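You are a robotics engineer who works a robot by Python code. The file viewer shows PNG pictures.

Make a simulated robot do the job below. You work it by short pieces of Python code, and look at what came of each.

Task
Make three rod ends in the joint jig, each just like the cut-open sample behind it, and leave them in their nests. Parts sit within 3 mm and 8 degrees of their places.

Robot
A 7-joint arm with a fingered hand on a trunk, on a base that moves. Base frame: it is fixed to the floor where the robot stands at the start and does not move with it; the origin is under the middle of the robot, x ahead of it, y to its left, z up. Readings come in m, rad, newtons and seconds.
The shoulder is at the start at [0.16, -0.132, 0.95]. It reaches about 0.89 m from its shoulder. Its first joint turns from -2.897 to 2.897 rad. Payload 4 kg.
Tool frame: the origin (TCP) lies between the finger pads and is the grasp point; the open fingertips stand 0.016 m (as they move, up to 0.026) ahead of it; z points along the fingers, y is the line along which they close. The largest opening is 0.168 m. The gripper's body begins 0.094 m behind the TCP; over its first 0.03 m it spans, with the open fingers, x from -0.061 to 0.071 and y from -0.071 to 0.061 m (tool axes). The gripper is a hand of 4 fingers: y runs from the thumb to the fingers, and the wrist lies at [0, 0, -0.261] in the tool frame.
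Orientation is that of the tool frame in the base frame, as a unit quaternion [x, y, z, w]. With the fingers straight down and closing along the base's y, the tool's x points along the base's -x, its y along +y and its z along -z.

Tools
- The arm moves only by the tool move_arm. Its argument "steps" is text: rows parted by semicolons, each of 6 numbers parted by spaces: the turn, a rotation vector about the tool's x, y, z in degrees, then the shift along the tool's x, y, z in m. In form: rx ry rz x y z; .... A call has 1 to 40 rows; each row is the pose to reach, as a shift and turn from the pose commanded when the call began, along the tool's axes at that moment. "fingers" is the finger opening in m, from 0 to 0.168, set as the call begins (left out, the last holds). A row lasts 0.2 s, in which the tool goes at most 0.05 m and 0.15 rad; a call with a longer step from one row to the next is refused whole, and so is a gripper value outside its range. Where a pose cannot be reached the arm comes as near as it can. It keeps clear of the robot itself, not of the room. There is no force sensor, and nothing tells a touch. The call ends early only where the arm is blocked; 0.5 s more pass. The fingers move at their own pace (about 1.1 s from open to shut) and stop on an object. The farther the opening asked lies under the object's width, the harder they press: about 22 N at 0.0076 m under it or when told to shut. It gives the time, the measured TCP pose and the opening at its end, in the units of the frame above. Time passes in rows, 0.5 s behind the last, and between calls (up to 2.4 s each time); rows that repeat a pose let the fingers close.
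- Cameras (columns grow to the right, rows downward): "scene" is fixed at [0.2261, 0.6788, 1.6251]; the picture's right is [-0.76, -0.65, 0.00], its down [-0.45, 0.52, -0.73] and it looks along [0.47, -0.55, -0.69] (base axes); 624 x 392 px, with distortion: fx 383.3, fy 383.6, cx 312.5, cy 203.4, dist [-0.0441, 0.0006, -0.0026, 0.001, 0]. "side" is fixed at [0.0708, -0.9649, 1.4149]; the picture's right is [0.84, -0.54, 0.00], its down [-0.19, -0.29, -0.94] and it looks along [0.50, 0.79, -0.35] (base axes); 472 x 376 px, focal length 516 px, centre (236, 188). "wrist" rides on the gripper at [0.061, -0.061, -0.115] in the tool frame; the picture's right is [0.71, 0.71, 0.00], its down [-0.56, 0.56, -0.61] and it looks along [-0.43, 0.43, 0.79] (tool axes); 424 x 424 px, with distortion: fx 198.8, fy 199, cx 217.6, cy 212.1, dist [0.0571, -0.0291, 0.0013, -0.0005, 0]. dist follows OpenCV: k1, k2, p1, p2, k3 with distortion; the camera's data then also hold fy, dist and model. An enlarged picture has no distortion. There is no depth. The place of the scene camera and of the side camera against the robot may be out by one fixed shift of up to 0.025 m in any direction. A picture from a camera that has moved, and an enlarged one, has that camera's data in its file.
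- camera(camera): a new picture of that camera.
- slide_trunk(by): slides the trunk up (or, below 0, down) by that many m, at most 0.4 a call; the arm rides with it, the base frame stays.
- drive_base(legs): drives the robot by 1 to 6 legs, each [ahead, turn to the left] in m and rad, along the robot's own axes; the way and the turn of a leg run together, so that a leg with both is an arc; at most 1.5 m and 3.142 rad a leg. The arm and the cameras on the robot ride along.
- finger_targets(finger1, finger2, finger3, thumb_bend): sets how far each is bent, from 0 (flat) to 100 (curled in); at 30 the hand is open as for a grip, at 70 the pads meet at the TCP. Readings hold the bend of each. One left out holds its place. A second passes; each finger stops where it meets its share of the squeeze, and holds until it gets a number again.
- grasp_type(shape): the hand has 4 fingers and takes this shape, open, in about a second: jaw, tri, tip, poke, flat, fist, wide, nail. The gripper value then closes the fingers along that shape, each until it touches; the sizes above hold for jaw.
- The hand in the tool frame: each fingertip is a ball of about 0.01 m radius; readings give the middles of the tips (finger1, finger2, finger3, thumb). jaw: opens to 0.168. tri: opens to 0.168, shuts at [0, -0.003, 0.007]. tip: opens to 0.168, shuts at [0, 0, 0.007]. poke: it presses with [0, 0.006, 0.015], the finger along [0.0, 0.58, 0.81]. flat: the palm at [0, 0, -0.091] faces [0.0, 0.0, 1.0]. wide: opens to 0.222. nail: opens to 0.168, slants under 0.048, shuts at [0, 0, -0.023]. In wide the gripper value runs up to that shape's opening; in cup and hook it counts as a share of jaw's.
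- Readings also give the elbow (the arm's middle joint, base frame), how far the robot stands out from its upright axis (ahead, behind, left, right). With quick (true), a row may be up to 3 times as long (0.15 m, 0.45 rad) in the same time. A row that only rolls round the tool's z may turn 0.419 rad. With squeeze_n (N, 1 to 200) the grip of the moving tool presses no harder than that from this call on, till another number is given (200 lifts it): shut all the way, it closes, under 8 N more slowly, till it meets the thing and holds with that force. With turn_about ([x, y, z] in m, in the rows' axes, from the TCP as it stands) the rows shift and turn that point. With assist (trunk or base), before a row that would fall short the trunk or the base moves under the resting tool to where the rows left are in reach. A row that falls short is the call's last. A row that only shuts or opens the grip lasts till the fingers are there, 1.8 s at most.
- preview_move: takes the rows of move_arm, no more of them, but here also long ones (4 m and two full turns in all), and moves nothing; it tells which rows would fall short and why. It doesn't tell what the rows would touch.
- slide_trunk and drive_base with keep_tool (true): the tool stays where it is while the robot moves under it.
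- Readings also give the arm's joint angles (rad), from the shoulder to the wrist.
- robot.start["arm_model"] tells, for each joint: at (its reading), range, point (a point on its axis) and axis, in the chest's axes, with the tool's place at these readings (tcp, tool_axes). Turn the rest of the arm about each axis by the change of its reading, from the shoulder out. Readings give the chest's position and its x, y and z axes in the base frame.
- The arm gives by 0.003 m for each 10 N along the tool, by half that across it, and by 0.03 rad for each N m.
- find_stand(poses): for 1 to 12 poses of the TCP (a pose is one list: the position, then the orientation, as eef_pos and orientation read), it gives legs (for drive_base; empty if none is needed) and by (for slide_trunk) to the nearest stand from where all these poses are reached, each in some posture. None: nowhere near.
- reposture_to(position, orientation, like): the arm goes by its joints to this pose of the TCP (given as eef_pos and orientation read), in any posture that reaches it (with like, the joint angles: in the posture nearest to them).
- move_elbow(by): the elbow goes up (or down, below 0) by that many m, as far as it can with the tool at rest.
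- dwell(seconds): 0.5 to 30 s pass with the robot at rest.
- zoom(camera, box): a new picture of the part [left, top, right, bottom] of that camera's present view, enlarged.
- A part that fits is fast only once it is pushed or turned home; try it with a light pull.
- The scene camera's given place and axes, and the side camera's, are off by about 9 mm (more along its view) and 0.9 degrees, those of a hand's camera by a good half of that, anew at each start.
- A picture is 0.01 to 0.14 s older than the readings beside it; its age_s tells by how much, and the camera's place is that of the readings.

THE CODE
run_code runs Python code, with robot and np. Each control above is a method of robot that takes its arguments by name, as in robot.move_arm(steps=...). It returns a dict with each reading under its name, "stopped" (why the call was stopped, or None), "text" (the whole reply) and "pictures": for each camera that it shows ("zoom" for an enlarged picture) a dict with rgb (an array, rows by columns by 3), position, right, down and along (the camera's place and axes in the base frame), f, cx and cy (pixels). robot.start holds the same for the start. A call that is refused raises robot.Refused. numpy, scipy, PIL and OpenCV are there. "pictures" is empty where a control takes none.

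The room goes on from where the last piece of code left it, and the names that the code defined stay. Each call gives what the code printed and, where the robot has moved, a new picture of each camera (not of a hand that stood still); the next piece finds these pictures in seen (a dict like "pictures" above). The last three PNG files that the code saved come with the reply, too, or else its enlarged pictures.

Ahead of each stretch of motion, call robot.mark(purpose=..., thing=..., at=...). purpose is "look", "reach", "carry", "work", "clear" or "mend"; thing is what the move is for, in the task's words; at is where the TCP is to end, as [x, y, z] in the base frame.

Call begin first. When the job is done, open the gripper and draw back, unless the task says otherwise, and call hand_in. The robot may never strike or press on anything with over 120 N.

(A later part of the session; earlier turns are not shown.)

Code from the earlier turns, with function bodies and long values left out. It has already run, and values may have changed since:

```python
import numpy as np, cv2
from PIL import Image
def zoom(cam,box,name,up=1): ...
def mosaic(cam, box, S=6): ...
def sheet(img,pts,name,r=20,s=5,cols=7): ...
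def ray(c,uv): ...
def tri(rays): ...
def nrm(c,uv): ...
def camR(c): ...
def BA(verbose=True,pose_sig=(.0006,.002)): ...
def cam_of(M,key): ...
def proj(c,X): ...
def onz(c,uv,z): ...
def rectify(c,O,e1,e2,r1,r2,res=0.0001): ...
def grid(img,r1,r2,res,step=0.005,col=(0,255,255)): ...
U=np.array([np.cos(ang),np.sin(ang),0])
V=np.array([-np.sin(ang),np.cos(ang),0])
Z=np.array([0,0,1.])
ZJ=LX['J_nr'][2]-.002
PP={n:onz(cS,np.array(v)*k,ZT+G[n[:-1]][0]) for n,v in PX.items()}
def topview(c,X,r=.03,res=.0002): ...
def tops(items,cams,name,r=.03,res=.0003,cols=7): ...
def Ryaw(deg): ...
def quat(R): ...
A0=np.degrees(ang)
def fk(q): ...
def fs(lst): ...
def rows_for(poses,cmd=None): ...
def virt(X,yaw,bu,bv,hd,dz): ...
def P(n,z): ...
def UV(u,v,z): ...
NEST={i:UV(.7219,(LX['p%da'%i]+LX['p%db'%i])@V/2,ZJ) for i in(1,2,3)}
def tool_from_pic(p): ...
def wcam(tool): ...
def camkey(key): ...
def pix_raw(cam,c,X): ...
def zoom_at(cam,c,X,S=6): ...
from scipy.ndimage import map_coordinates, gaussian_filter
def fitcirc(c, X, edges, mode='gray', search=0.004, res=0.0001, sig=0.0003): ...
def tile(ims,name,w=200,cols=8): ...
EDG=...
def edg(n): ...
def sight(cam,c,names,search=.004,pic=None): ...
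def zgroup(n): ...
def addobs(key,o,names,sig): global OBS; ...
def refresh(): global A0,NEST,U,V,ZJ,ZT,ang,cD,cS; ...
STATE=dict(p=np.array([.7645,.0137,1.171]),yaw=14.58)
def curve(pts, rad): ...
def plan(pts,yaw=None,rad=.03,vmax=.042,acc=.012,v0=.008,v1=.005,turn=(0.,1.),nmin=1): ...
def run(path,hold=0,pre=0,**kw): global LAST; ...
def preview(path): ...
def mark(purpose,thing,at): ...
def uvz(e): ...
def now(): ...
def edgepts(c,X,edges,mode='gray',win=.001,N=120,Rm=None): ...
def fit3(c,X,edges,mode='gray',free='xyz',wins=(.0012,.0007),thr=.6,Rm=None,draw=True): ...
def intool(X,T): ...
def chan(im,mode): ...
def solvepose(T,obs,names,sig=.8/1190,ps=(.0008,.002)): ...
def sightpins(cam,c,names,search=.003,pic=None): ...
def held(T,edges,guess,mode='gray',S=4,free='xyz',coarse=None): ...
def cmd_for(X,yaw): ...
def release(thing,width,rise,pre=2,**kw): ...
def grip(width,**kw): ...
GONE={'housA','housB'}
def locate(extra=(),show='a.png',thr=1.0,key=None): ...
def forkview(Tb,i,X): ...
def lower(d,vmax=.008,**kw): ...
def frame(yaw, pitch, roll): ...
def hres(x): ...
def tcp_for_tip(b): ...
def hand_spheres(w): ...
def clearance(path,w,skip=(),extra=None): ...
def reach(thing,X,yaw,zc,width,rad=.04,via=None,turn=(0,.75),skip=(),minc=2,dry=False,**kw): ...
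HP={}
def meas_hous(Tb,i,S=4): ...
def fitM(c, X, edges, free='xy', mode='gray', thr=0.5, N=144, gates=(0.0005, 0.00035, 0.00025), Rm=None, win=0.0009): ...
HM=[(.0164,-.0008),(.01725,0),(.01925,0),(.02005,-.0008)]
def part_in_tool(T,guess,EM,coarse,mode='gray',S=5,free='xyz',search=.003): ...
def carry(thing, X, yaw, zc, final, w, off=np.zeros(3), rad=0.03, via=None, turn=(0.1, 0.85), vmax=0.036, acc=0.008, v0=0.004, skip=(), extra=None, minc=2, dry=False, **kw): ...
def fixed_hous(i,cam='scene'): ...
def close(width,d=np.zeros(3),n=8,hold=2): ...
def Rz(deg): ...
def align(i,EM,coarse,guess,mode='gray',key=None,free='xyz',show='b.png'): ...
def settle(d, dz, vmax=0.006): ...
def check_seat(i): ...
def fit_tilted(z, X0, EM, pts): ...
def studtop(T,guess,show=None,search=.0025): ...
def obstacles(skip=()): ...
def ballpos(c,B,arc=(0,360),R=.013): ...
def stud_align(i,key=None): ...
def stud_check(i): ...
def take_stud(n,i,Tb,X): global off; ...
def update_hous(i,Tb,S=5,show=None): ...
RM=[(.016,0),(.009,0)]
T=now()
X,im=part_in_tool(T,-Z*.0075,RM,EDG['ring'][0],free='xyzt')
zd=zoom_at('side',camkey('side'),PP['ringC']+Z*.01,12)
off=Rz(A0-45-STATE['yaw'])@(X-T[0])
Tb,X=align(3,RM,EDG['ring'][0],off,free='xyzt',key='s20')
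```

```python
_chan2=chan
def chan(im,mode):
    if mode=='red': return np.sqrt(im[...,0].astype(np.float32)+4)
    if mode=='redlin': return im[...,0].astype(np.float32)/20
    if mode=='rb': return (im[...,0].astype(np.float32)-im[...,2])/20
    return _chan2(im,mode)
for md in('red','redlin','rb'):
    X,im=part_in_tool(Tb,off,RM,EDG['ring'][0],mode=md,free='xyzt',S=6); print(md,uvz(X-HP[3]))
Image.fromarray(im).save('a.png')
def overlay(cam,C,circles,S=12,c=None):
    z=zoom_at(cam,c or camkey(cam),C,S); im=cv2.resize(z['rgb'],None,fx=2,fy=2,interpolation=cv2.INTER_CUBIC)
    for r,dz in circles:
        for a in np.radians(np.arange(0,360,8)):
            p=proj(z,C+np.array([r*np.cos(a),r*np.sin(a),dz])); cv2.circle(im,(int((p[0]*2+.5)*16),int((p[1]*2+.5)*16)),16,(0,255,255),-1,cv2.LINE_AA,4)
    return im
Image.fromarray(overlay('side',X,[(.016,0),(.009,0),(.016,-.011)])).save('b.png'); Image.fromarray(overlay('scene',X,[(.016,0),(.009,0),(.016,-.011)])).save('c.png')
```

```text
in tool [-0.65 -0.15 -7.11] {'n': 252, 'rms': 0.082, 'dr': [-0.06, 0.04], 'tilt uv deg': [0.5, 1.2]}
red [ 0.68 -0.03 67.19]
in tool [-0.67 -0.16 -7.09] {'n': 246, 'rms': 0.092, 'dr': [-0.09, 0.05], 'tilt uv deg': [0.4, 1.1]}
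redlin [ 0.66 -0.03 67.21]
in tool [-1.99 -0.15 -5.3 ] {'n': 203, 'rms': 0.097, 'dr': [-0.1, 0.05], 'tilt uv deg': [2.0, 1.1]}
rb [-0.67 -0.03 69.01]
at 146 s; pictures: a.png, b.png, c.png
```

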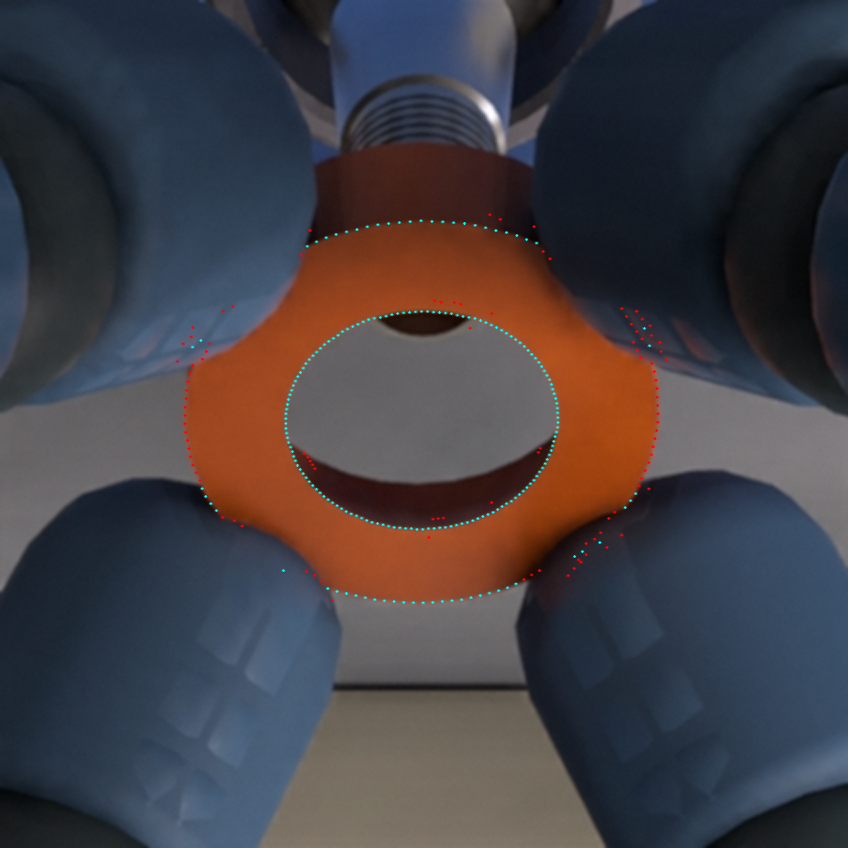

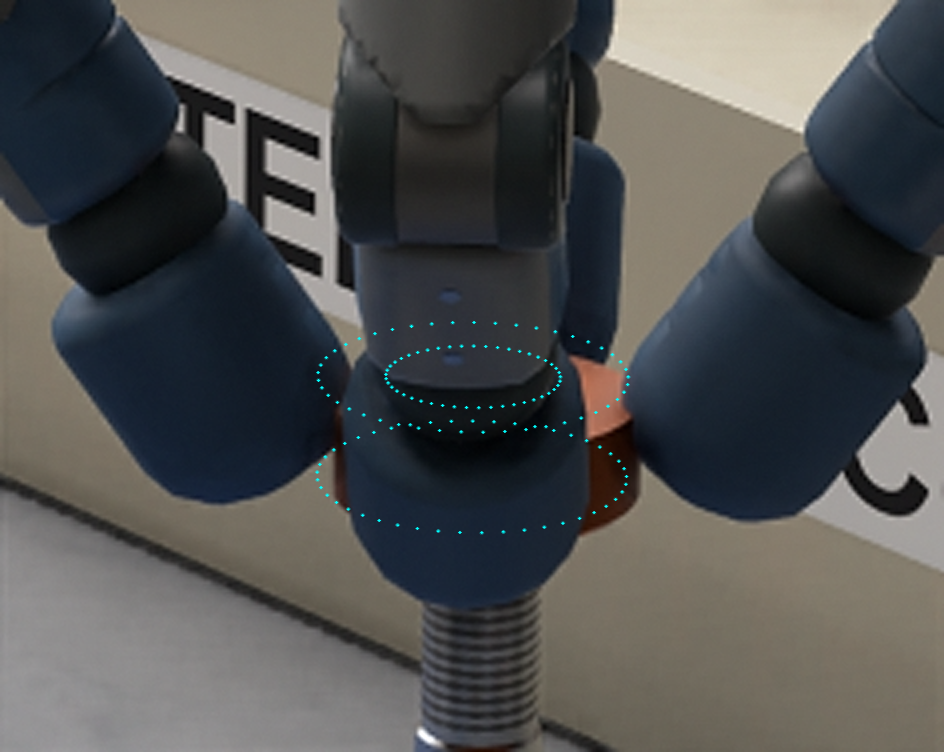

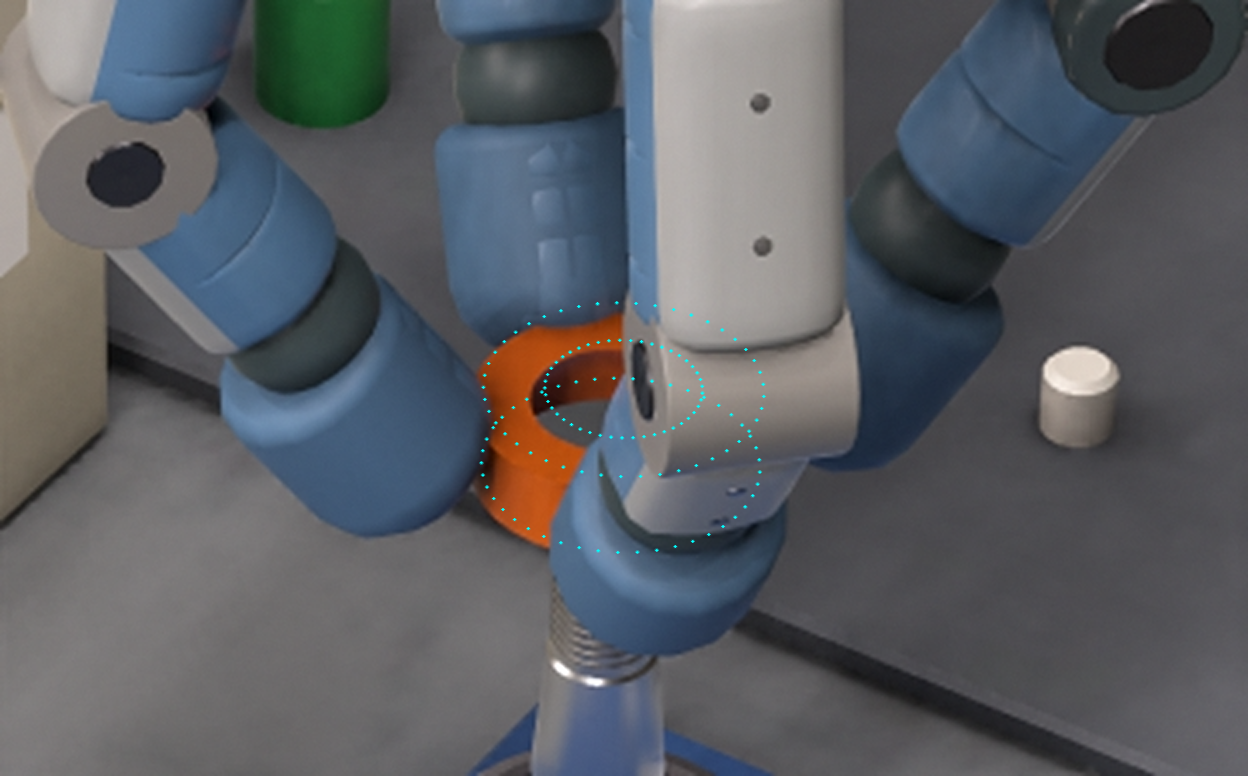

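```python
def edge_cloud(c,X,edges,mode,thr,win,N,Rm):
    g=gaussian_filter(chan(c['rgb'],mode),.7); ds=np.linspace(-win,win,37); pts=[]
    for e in edges:
        th=np.radians(np.linspace(*e[2],N,endpoint=False)) if len(e)>2 else np.linspace(0,2*np.pi,N,endpoint=False)
        for a in th:
            d=Rm@np.array([np.cos(a),np.sin(a),0]); uv=proj(c,X+Rm[:,2]*e[1]+(e[0]+ds)[:,None]*d)
            if uv.min()<2 or uv[:,0].max()>g.shape[1]-3 or uv[:,1].max()>g.shape[0]-3: continue
            gr=np.abs(np.gradient(gaussian_filter(map_coordinates(g,[uv[:,1],uv[:,0]],order=3),1.0)))/(ds[1]-ds[0])*1e-3
            i=int(np.argmax(gr))
            if 1<i<35 and gr[i]>thr:
                o=.5*(gr[i-1]-gr[i+1])/(gr[i-1]-2*gr[i]+gr[i+1]-1e-9); pts.append((*(uv[i]+o*(uv[i+1]-uv[i-1])/2),gr[i]))
    return np.array(pts).reshape(-1,3)
def hold_view(i,EM,coarse,guess,mode,key=None,circles=None,free='xyzt',S=6):
    Tb=locate(key=key,show=None); X,im=part_in_tool(Tb,guess,EM,coarse,mode,S=S,free=free,search=.0015)
    z=zoom_at('wrist',wcam(Tb),(X+HP[i])/2,4)
    try:
        Y,inf,im2=fitM(z,HP[i],HM,'xy'); print('housing now vs known',uvz(Y-HP[i]),inf)
    except Exception as ex: im2=np.zeros_like(im)
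    print('part vs known housing',uvz(X-HP[i])); Image.fromarray(np.hstack([im,im2])).save('a.png')
    cs=circles or [e[:2] for e in EM]
    Image.fromarray(np.hstack([overlay('scene',X,cs,14)[:752,200:1048],overlay('side',X,cs,14)[:,48:896]])).save('b.png')
    return Tb,X
RC=[(.016,0),(.009,0),(.016,-.011)]
off=U*-.00065-V*.00015-Z*.0071
settle(-U*.0006,-.0512,vmax=.009)
Tb,X=hold_view(3,RM,EDG['ring'][0],off,'red',circles=RC)
```

```text
t 148.0 rows 7 stopped None | err uvz mm [-1.9 -0.1 -0.7] rot [0.04 0.11 0.27] grip 0.0278 bend [64.0, 64.0, 63.0, 63.0]
   tips [[22.4, -0.8, 7.6], [0.4, 21.9, 6.5], [-22.9, 0.0, 7.0], [0.8, -24.1, 6.4]] q [1.044, -1.063, -0.059, 2.377, 0.0, 0.826, -0.644] trunk [-0.565, 0.025]
reading-cmd [-0.28 -1.77 -1.56] rot uvz [-0.04  0.12  0.23]
pose fit: res {'J_nr': 0.5, 'B_nl': 0.3, 'bootA': 0.7, 'p2b': 0.5, 'p3a': 0.5, 'p3b': 2.6} true-cmd [-1.22 -0.27 -0.67] drot [-0.08  0.02  0.04]
in tool [-0.56 -0.4  -7.87] {'n': 222, 'rms': 0.102, 'dr': [-0.04, 0.03], 'tilt uv deg': [-0.4, -1.4]}
housing now vs known [-0.14 -0.01  0.  ] {'n': 170, 'rms': 0.127, 'dr': [0.03, 0.03, -0.08, -0.06]}
part vs known housing [-0.26 -1.18 14.45]
at 148 s; pictures: scene, wrist, side, a.png, b.png
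```

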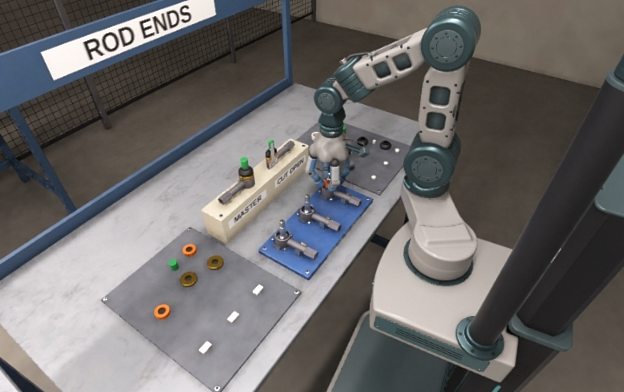

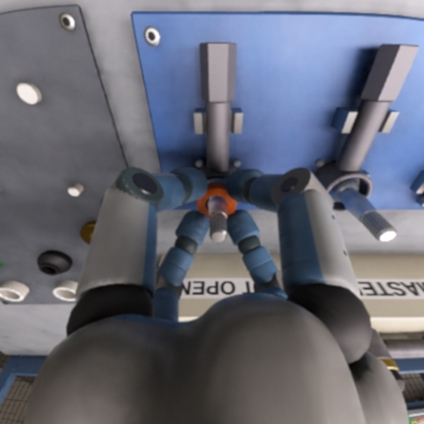

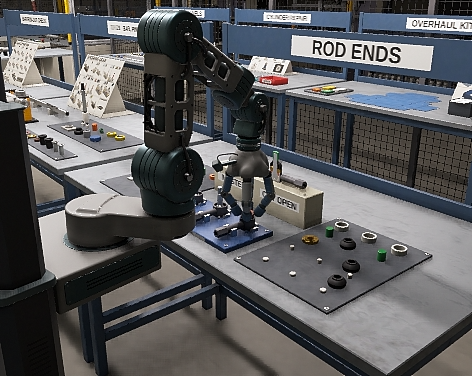

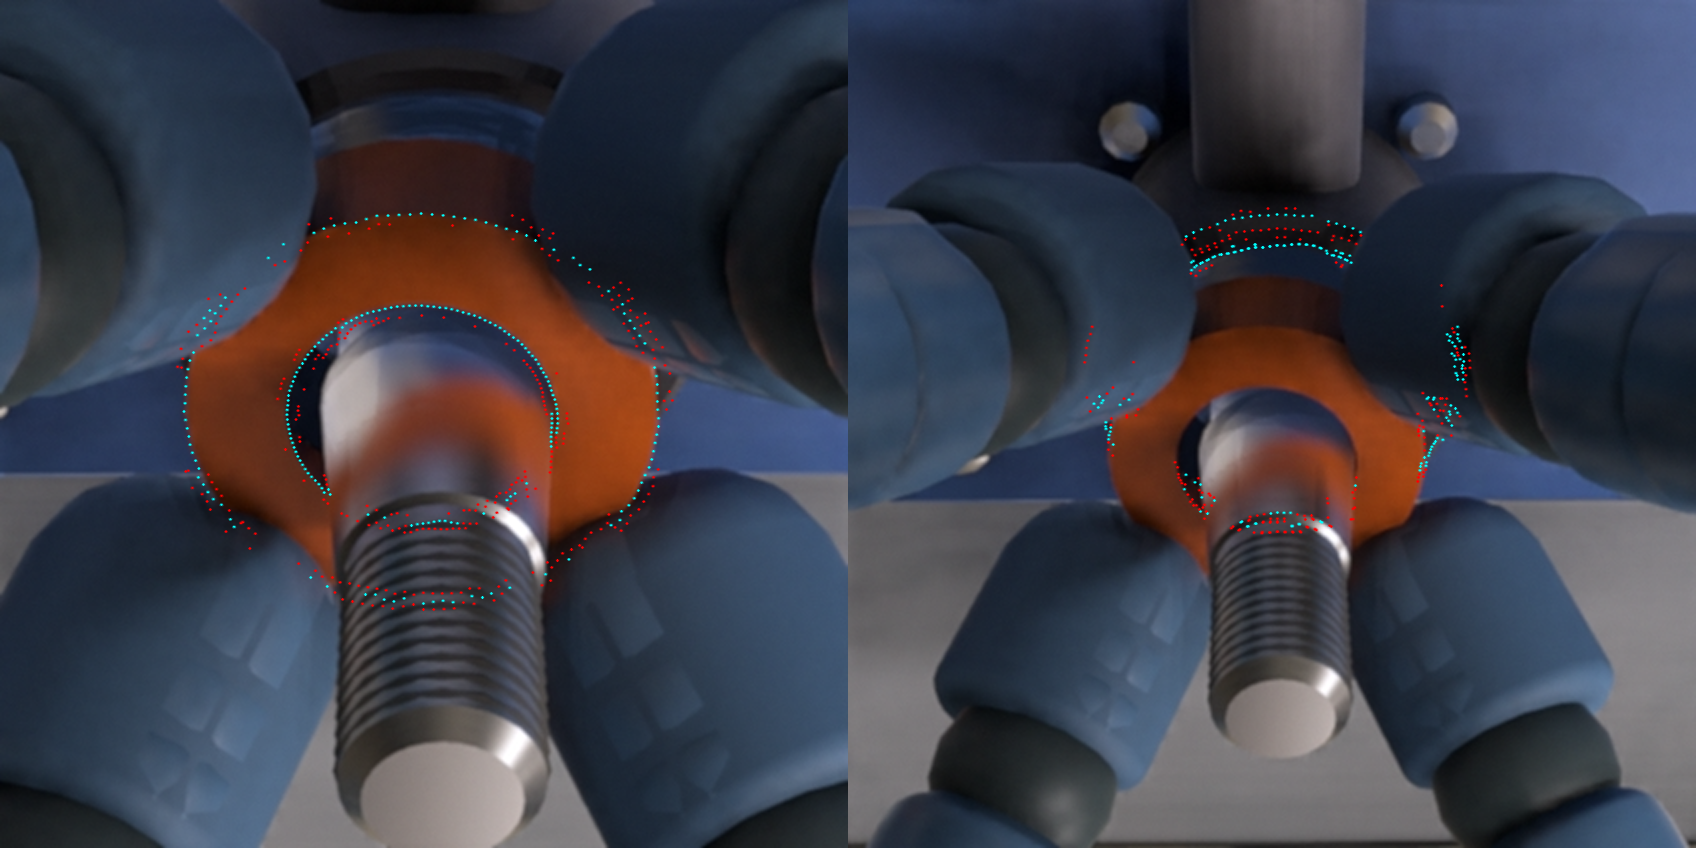

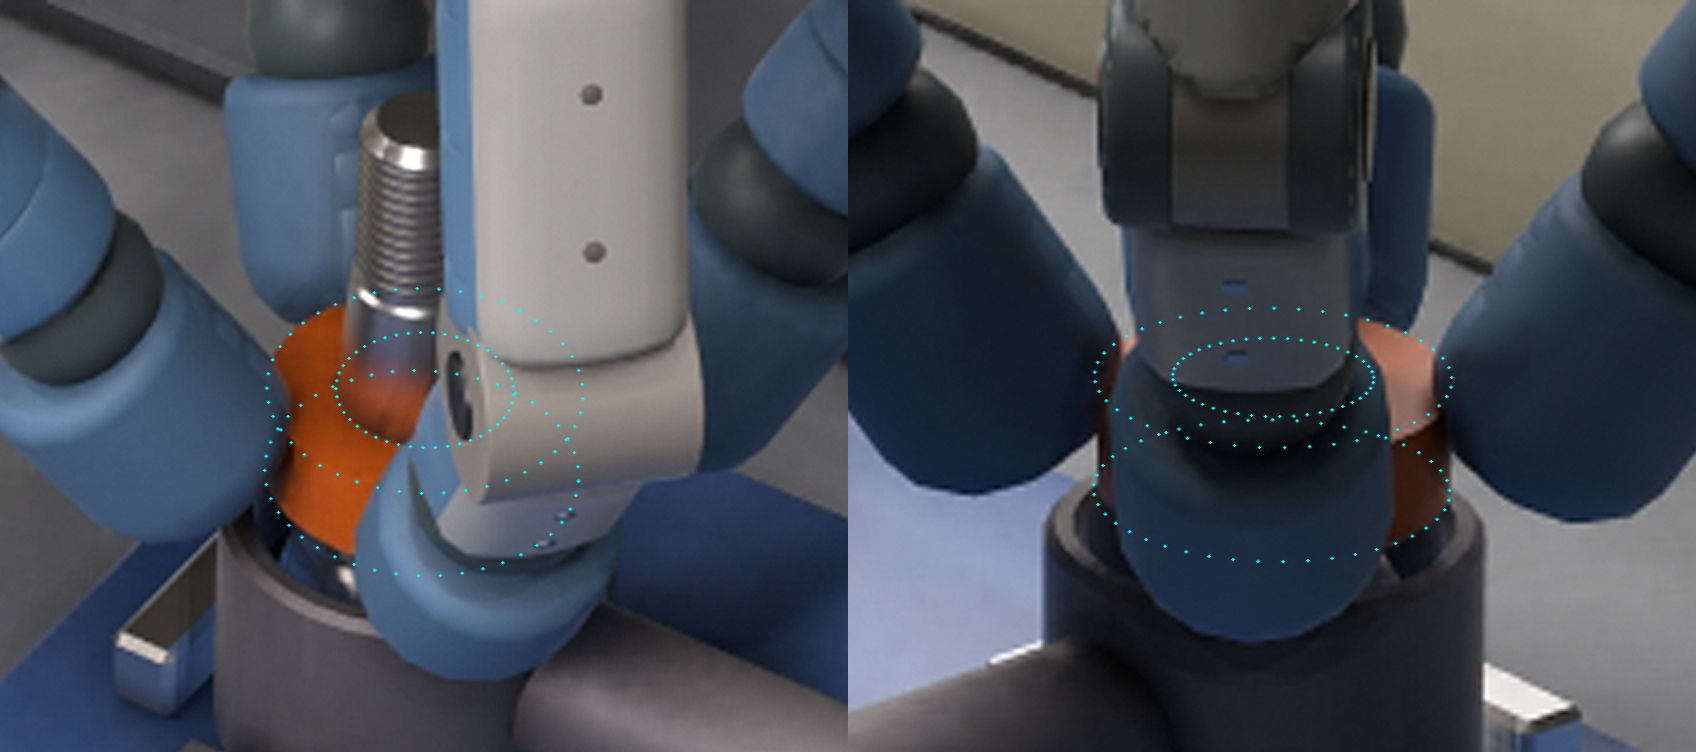

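```python
off=X-Tb[0]
d=U*.0002+V*.0013
run([(STATE['p']+d*.8-Z*.0008,STATE['yaw']),(STATE['p']+d-Z*.002,STATE['yaw'])])
Tb,X=hold_view(3,RM,EDG['ring'][0],off,'red',circles=RC)
```

```text
t 148.7 rows 2 stopped None | err uvz mm [-0.2 -0.   0. ] rot [-0.11  0.04  0.27] grip 0.0278 bend [64.0, 64.0, 63.0, 63.0]
   tips [[22.4, -0.8, 7.6], [0.4, 21.9, 6.5], [-22.9, 0.0, 7.0], [0.8, -24.1, 6.4]] q [1.042, -1.063, -0.056, 2.381, 0.0, 0.82, -0.641] trunk [-0.565, 0.025]
reading-cmd [-1.52 -0.14 -0.02] rot uvz [0.09 0.1  0.29]
pose fit: res {'J_nr': 0.2, 'B_nl': 0.1, 'bootA': 0.4, 'p2b': 0.5, 'p3a': 0.4} true-cmd [-1.17 -0.31  0.65] drot [-0.17 -0.06 -0.01]
in tool [-0.68 -0.37 -7.73] {'n': 214, 'rms': 0.091, 'dr': [-0.03, 0.03], 'tilt uv deg': [0.2, -1.9]}
housing now vs known [-0.17 -0.18  0.  ] {'n': 158, 'rms': 0.126, 'dr': [0.03, -0.11, -0.04, -0.04]}
part vs known housing [-0.13  0.11 13.91]
at 149 s; pictures: scene, wrist, side, a.png, b.png
```

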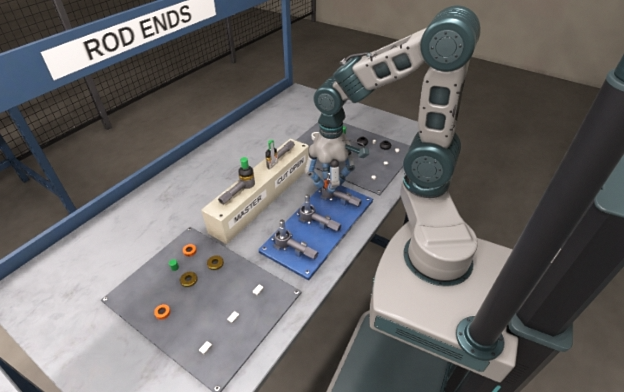

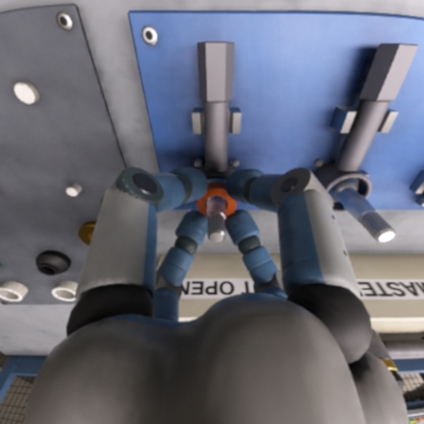

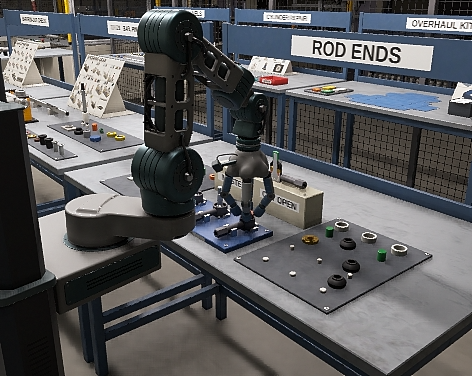

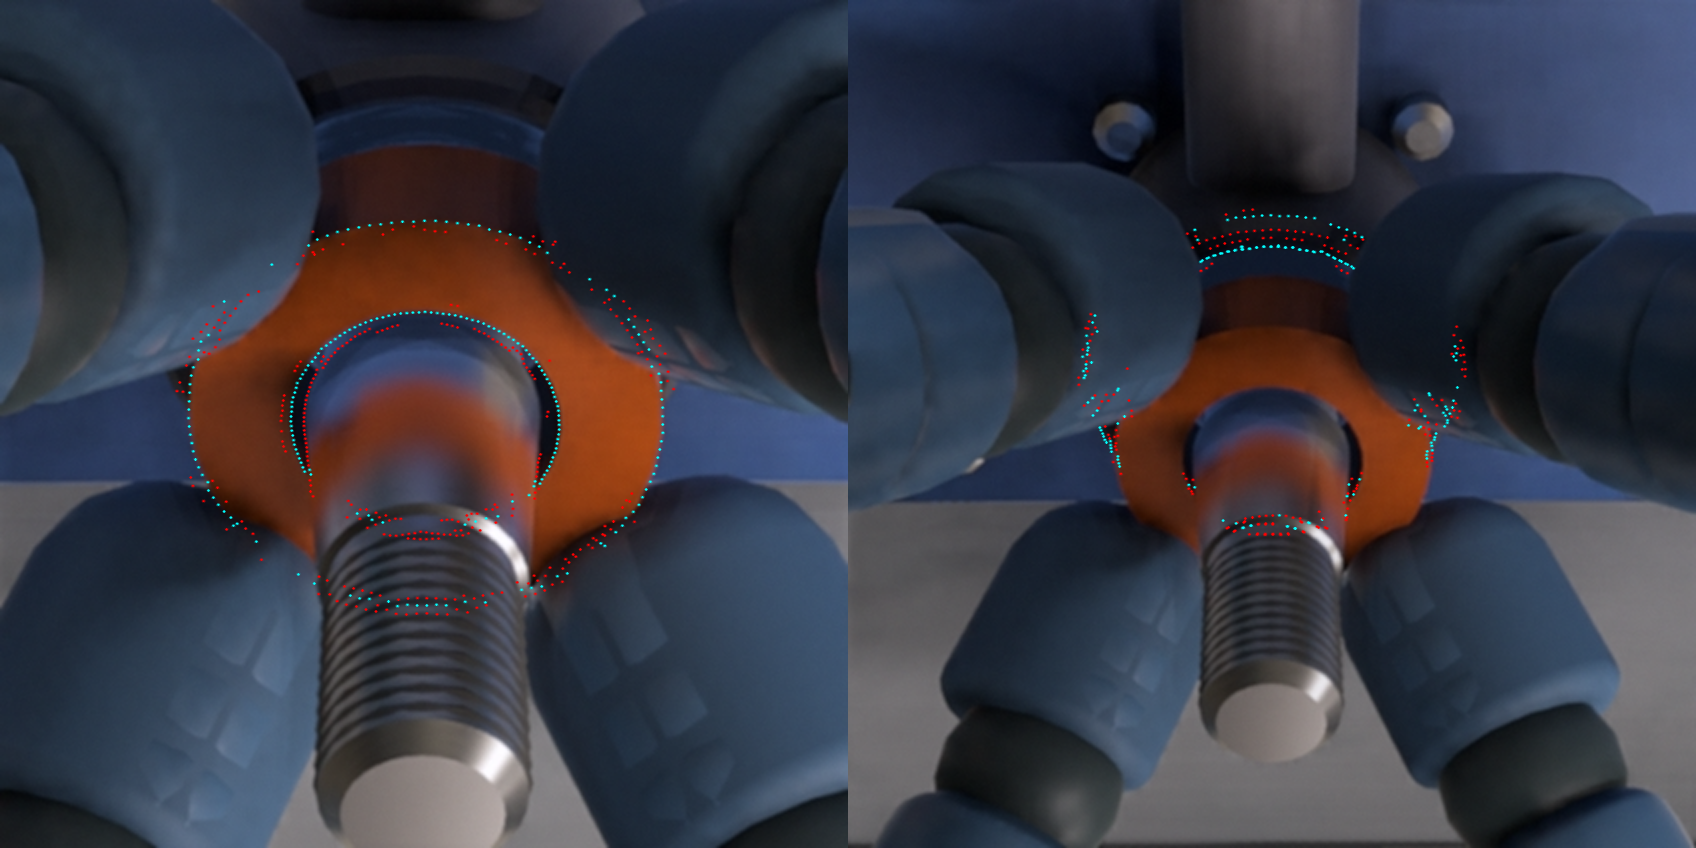

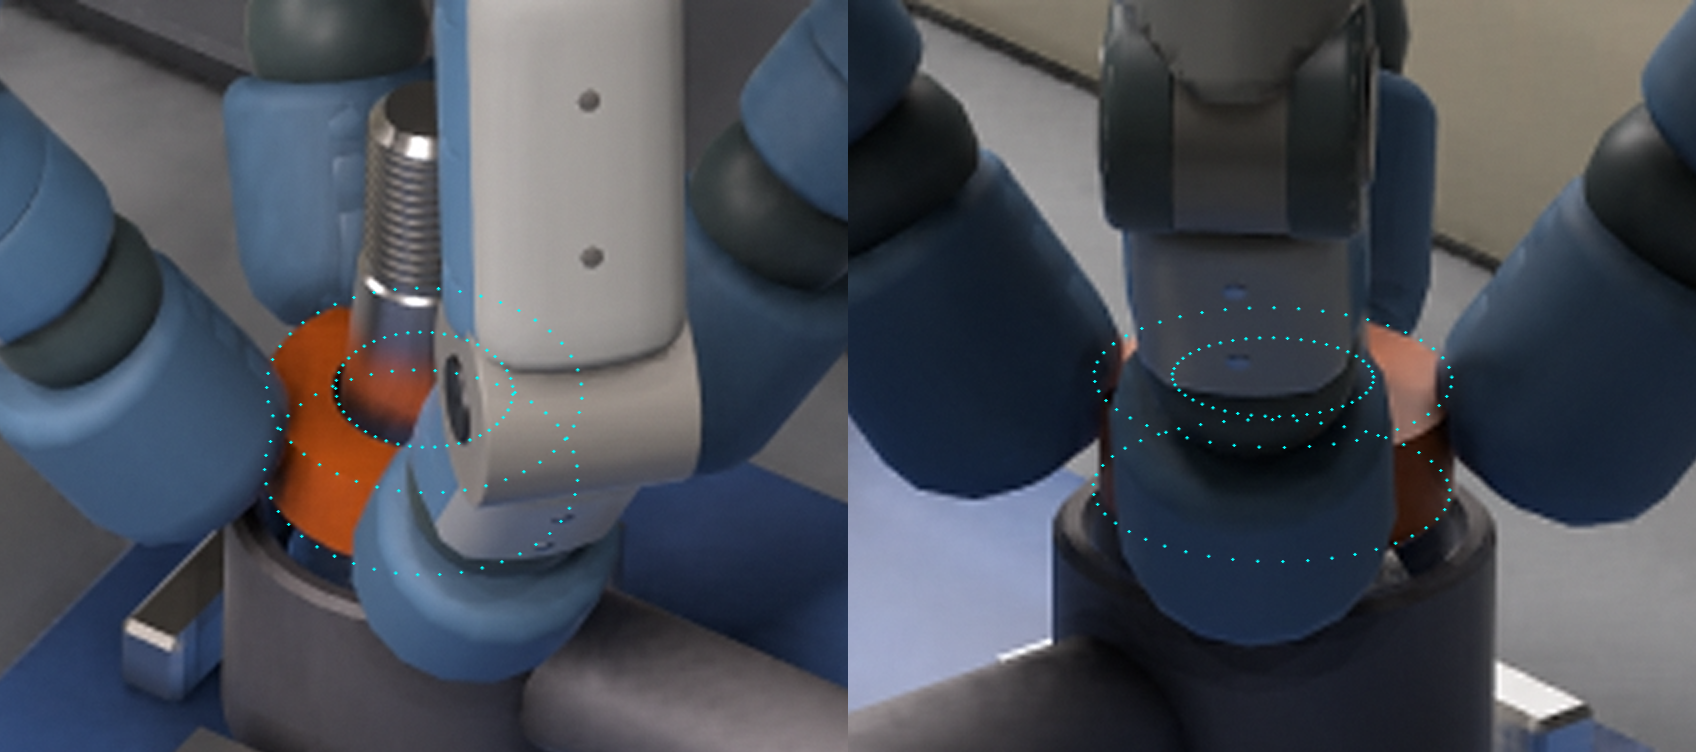

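```python
import inspect
Tb,X=hold_view(3,RM,EDG['ring'][0],off,'red',circles=RC)
pw=robot.camera(camera='wrist')['pictures']['wrist']; ps=robot.camera(camera='scene')['pictures']['scene']
Image.fromarray(np.hstack([cv2.resize(pw['rgb'],(784,784)),cv2.resize(ps['rgb'],(1248,784))])).save('c.png')
```

```text
reading-cmd [-1.52 -0.14 -0.02] rot uvz [0.09 0.1  0.29]
pose fit: res {'J_nr': 0.2, 'B_nl': 0.1, 'bootA': 0.4, 'p2b': 0.5, 'p3a': 0.3} true-cmd [-1.17 -0.32  0.65] drot [-0.17 -0.06 -0.01]
in tool [-0.69 -0.37 -7.73] {'n': 214, 'rms': 0.09, 'dr': [-0.03, 0.03], 'tilt uv deg': [0.3, -1.9]}
housing now vs known [-0.18 -0.17  0.  ] {'n': 158, 'rms': 0.136, 'dr': [0.03, -0.01, 0.03, -0.11]}
part vs known housing [-0.14  0.1  13.91]
at 149 s; pictures: a.png, b.png
```

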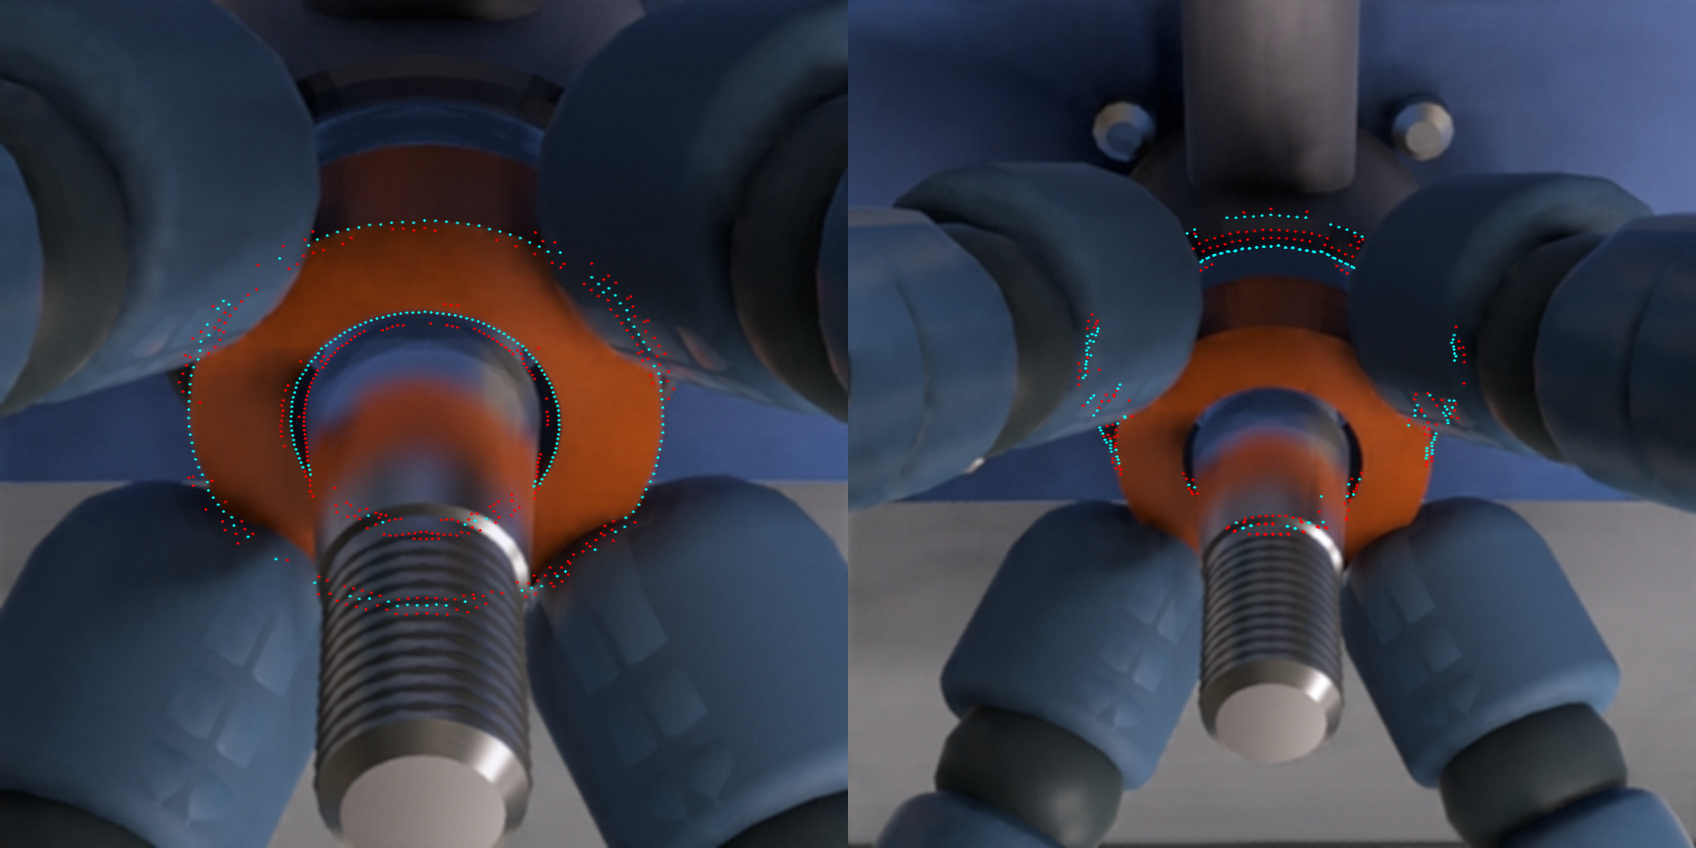

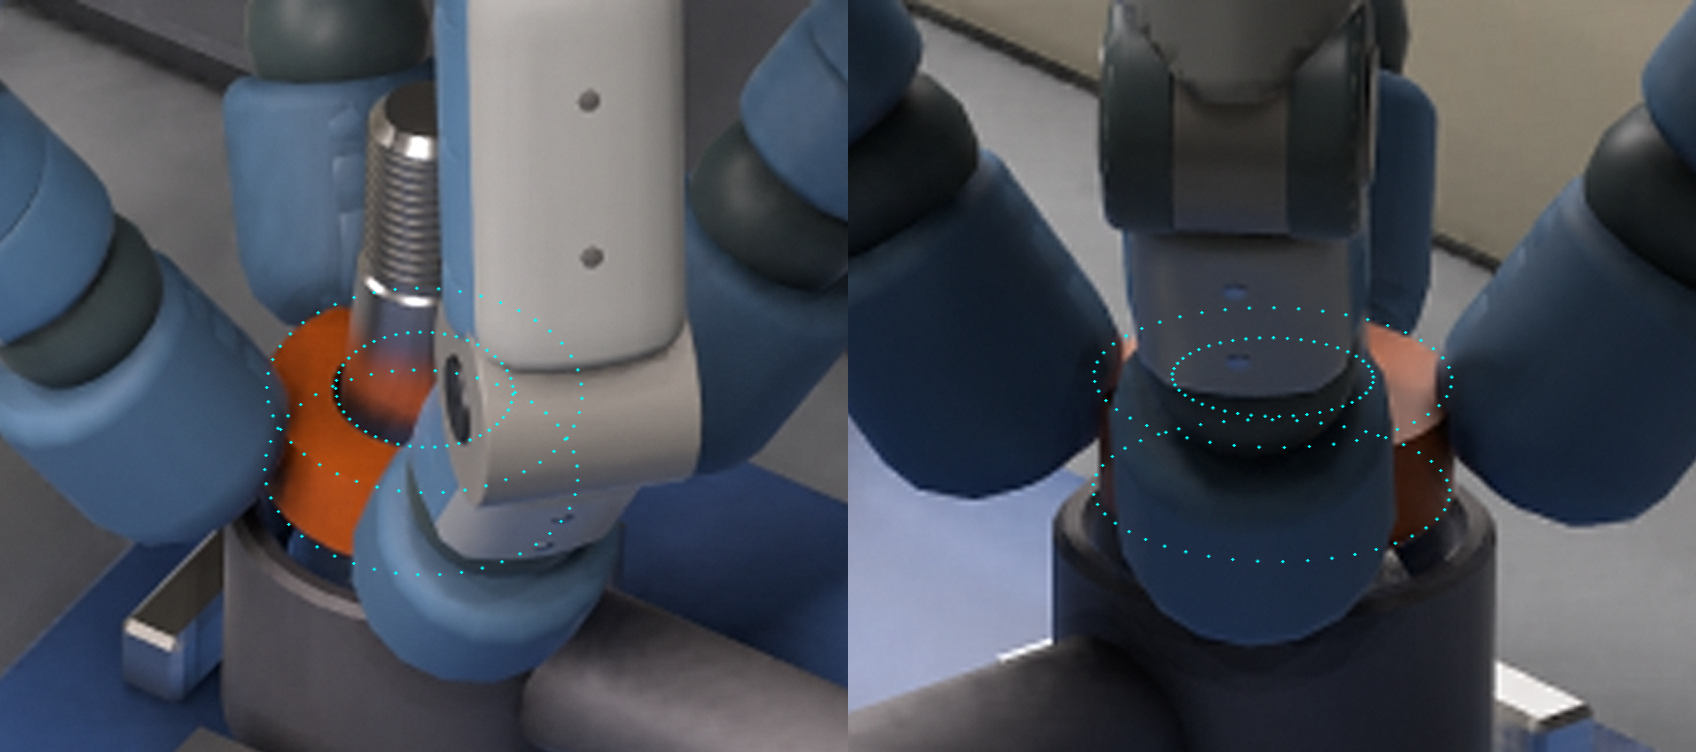

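```python
mark('carry','orange ring into the right housing',STATE['p']-Z*.0062)
settle(U*.0001-V*.0001,-.0062,vmax=.003)
Tb,X=hold_view(3,RM,EDG['ring'][0],off,'red',circles=RC)
```

```text
t 149.9 rows 4 stopped None | err uvz mm [-1.1 -0.6  0.5] rot [0.04 0.11 0.27] grip 0.0285 bend [64.0, 64.0, 63.0, 63.0]
   tips [[22.4, -0.8, 7.6], [0.3, 23.1, 6.9], [-22.9, 0.0, 7.0], [-0.2, -23.5, 6.7]] q [1.04, -1.061, -0.04, 2.389, 0.0, 0.794, -0.639] trunk [-0.565, 0.025]
reading-cmd [-1.32 -0.34  0.18] rot uvz [-0.03  0.1   0.28]
pose fit: res {'J_nr': 0.1, 'B_nl': 0.3, 'bootA': 0.7, 'p2b': 0.8, 'p3a': 0.6} true-cmd [-1.43 -0.01  0.25] drot [-0.04 -0.03  0.  ]
in tool [-0.46 -0.36 -7.82] {'n': 198, 'rms': 0.098, 'dr': [-0.02, 0.02], 'tilt uv deg': [0.8, -1.7]}
housing now vs known [-0.09 -0.17  0.  ] {'n': 223, 'rms': 0.118, 'dr': [-0.01, 0.04, 0.0, 0.01]}
part vs known housing [-0.07  0.31  7.21]
at 150 s; pictures: scene, wrist, side, a.png, b.png
```

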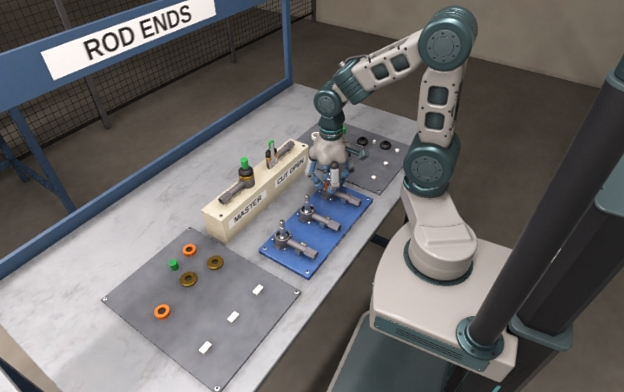

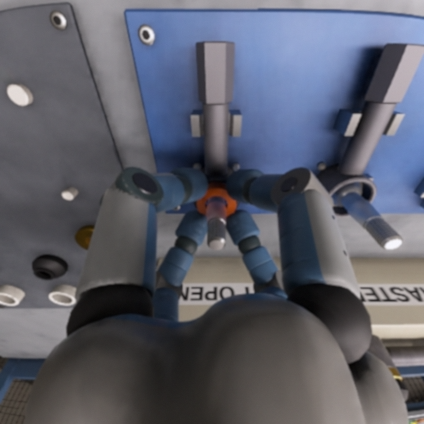

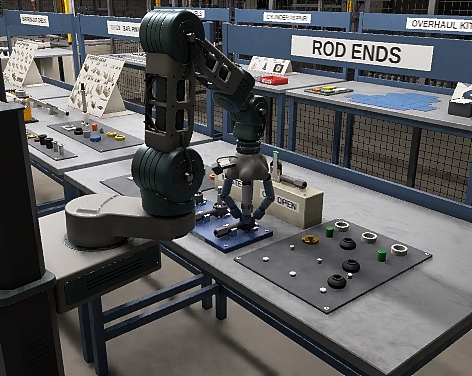

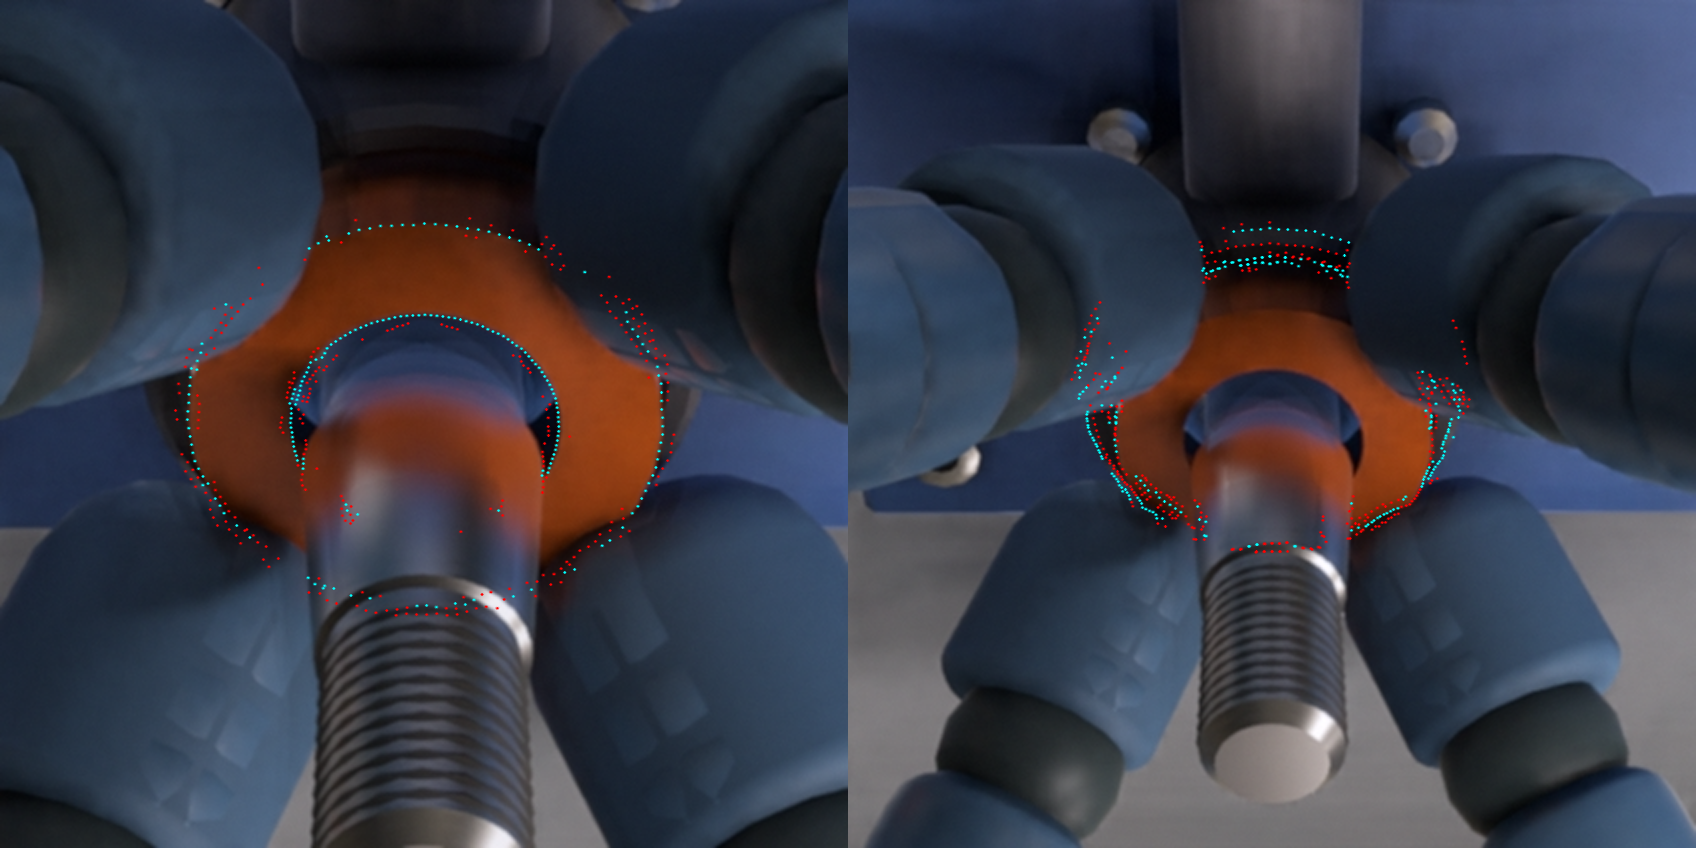

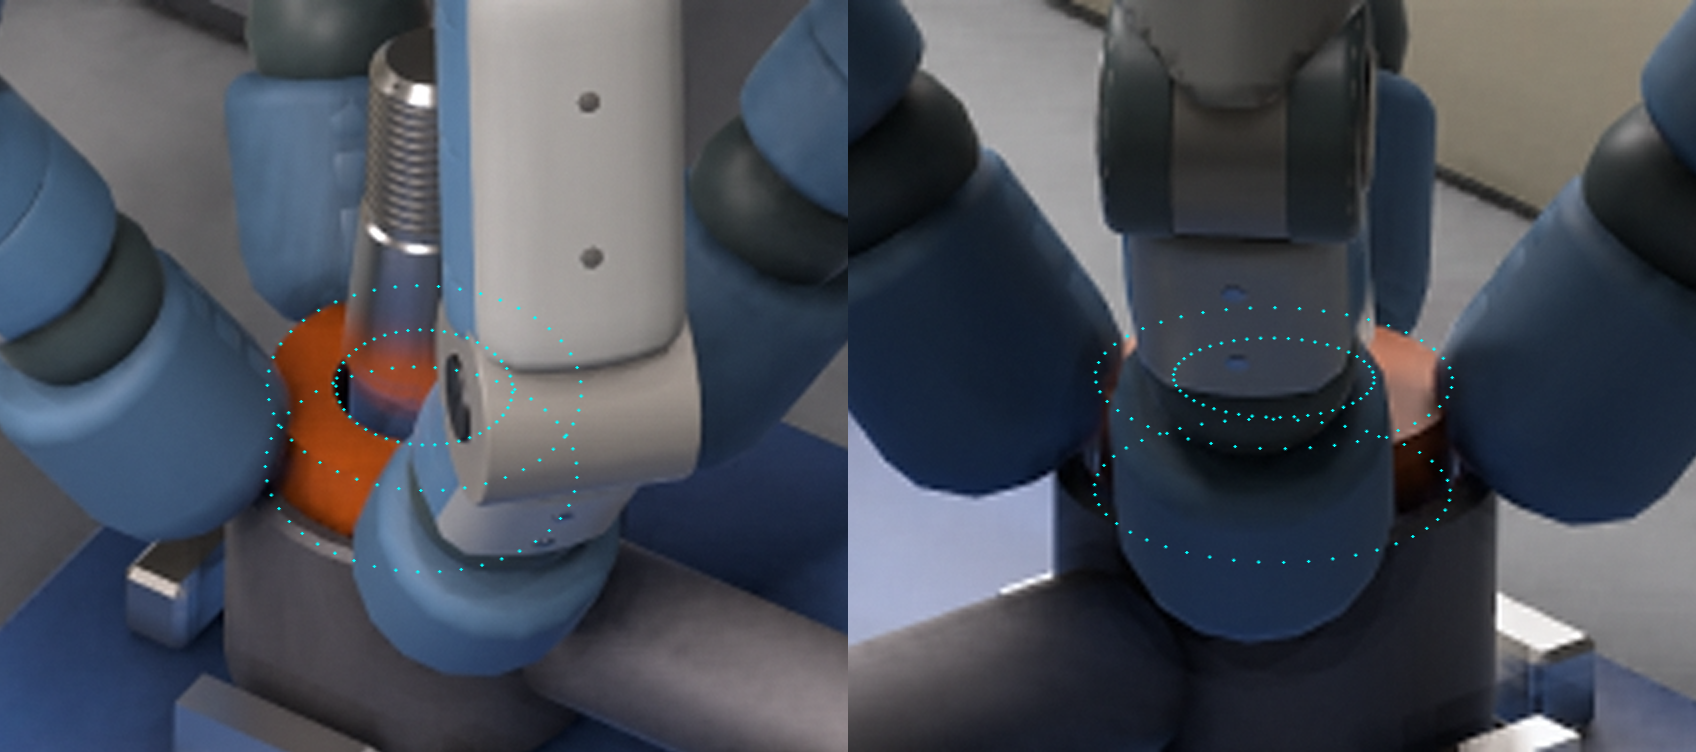

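```python
mark('clear','orange ring in the right housing',STATE['p']+Z*.002)
run([(STATE['p'],STATE['yaw'])]*2+[(STATE['p']+Z*.002,STATE['yaw'])],fingers=.046)
Tb=locate(show=None)
def seated(i,Tb,EM,coarse,dz,mode,circles,S=5,search=.002):
    z=zoom_at('wrist',wcam(Tb),HP[i]+Z*dz,S)
    try:
        X0=fitcirc(z,HP[i]+Z*dz,coarse,mode,search=search)[0]
        X,inf,im=fitM(z,X0,EM,'xyzt',mode,gates=(.0008,.0005,.00035,.00025)); print('part vs housing',uvz(X-HP[i]),inf)
    except Exception as ex:
        print('fit failed',ex); im=cv2.resize(z['rgb'],None,fx=2,fy=2)
    Image.fromarray(np.hstack([im,cv2.resize(z['rgb'],None,fx=2,fy=2,interpolation=cv2.INTER_CUBIC)])).save('a.png')
    C=HP[i]+Z*dz
    Image.fromarray(np.hstack([overlay('scene',C,circles,14)[:752,200:1048],overlay('side',C,circles,14)[:,48:896]])).save('b.png')
seated(3,Tb,RM,EDG['ring'][0],-.002,'red',[(.009,0),(.0164,.002)])
```

```text
t 151.4 rows 3 stopped None | err uvz mm [-1.   1.8 -1.1] rot [-0.11  0.04  0.27] grip 0.0451 bend [59.0, 59.0, 59.0, 59.0]
   tips [[32.6, 0.1, 7.2], [0.8, 31.9, 6.7], [-32.8, 0.3, 6.1], [-1.0, -32.4, 7.0]] q [1.037, -1.061, -0.044, 2.386, 0.0, 0.801, -0.639] trunk [-0.565, 0.025]
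reading-cmd [-0.09  0.8  -1.27] rot uvz [-0.04 -0.01  0.41]
pose fit: res {'J_fr': 0.5, 'J_nr': 0.3, 'B_nl': 0.2, 'bootA': 0.1, 'p3a': 0.1} true-cmd [-1.1   0.23 -0.64] drot [-0.05  0.03 -0.11]
part vs housing [ 0.02  0.28 -2.  ] {'n': 245, 'rms': 0.104, 'dr': [-0.05, 0.08], 'tilt uv deg': [-0.0, 0.3]}
at 151 s; pictures: scene, wrist, side, a.png, b.png
```

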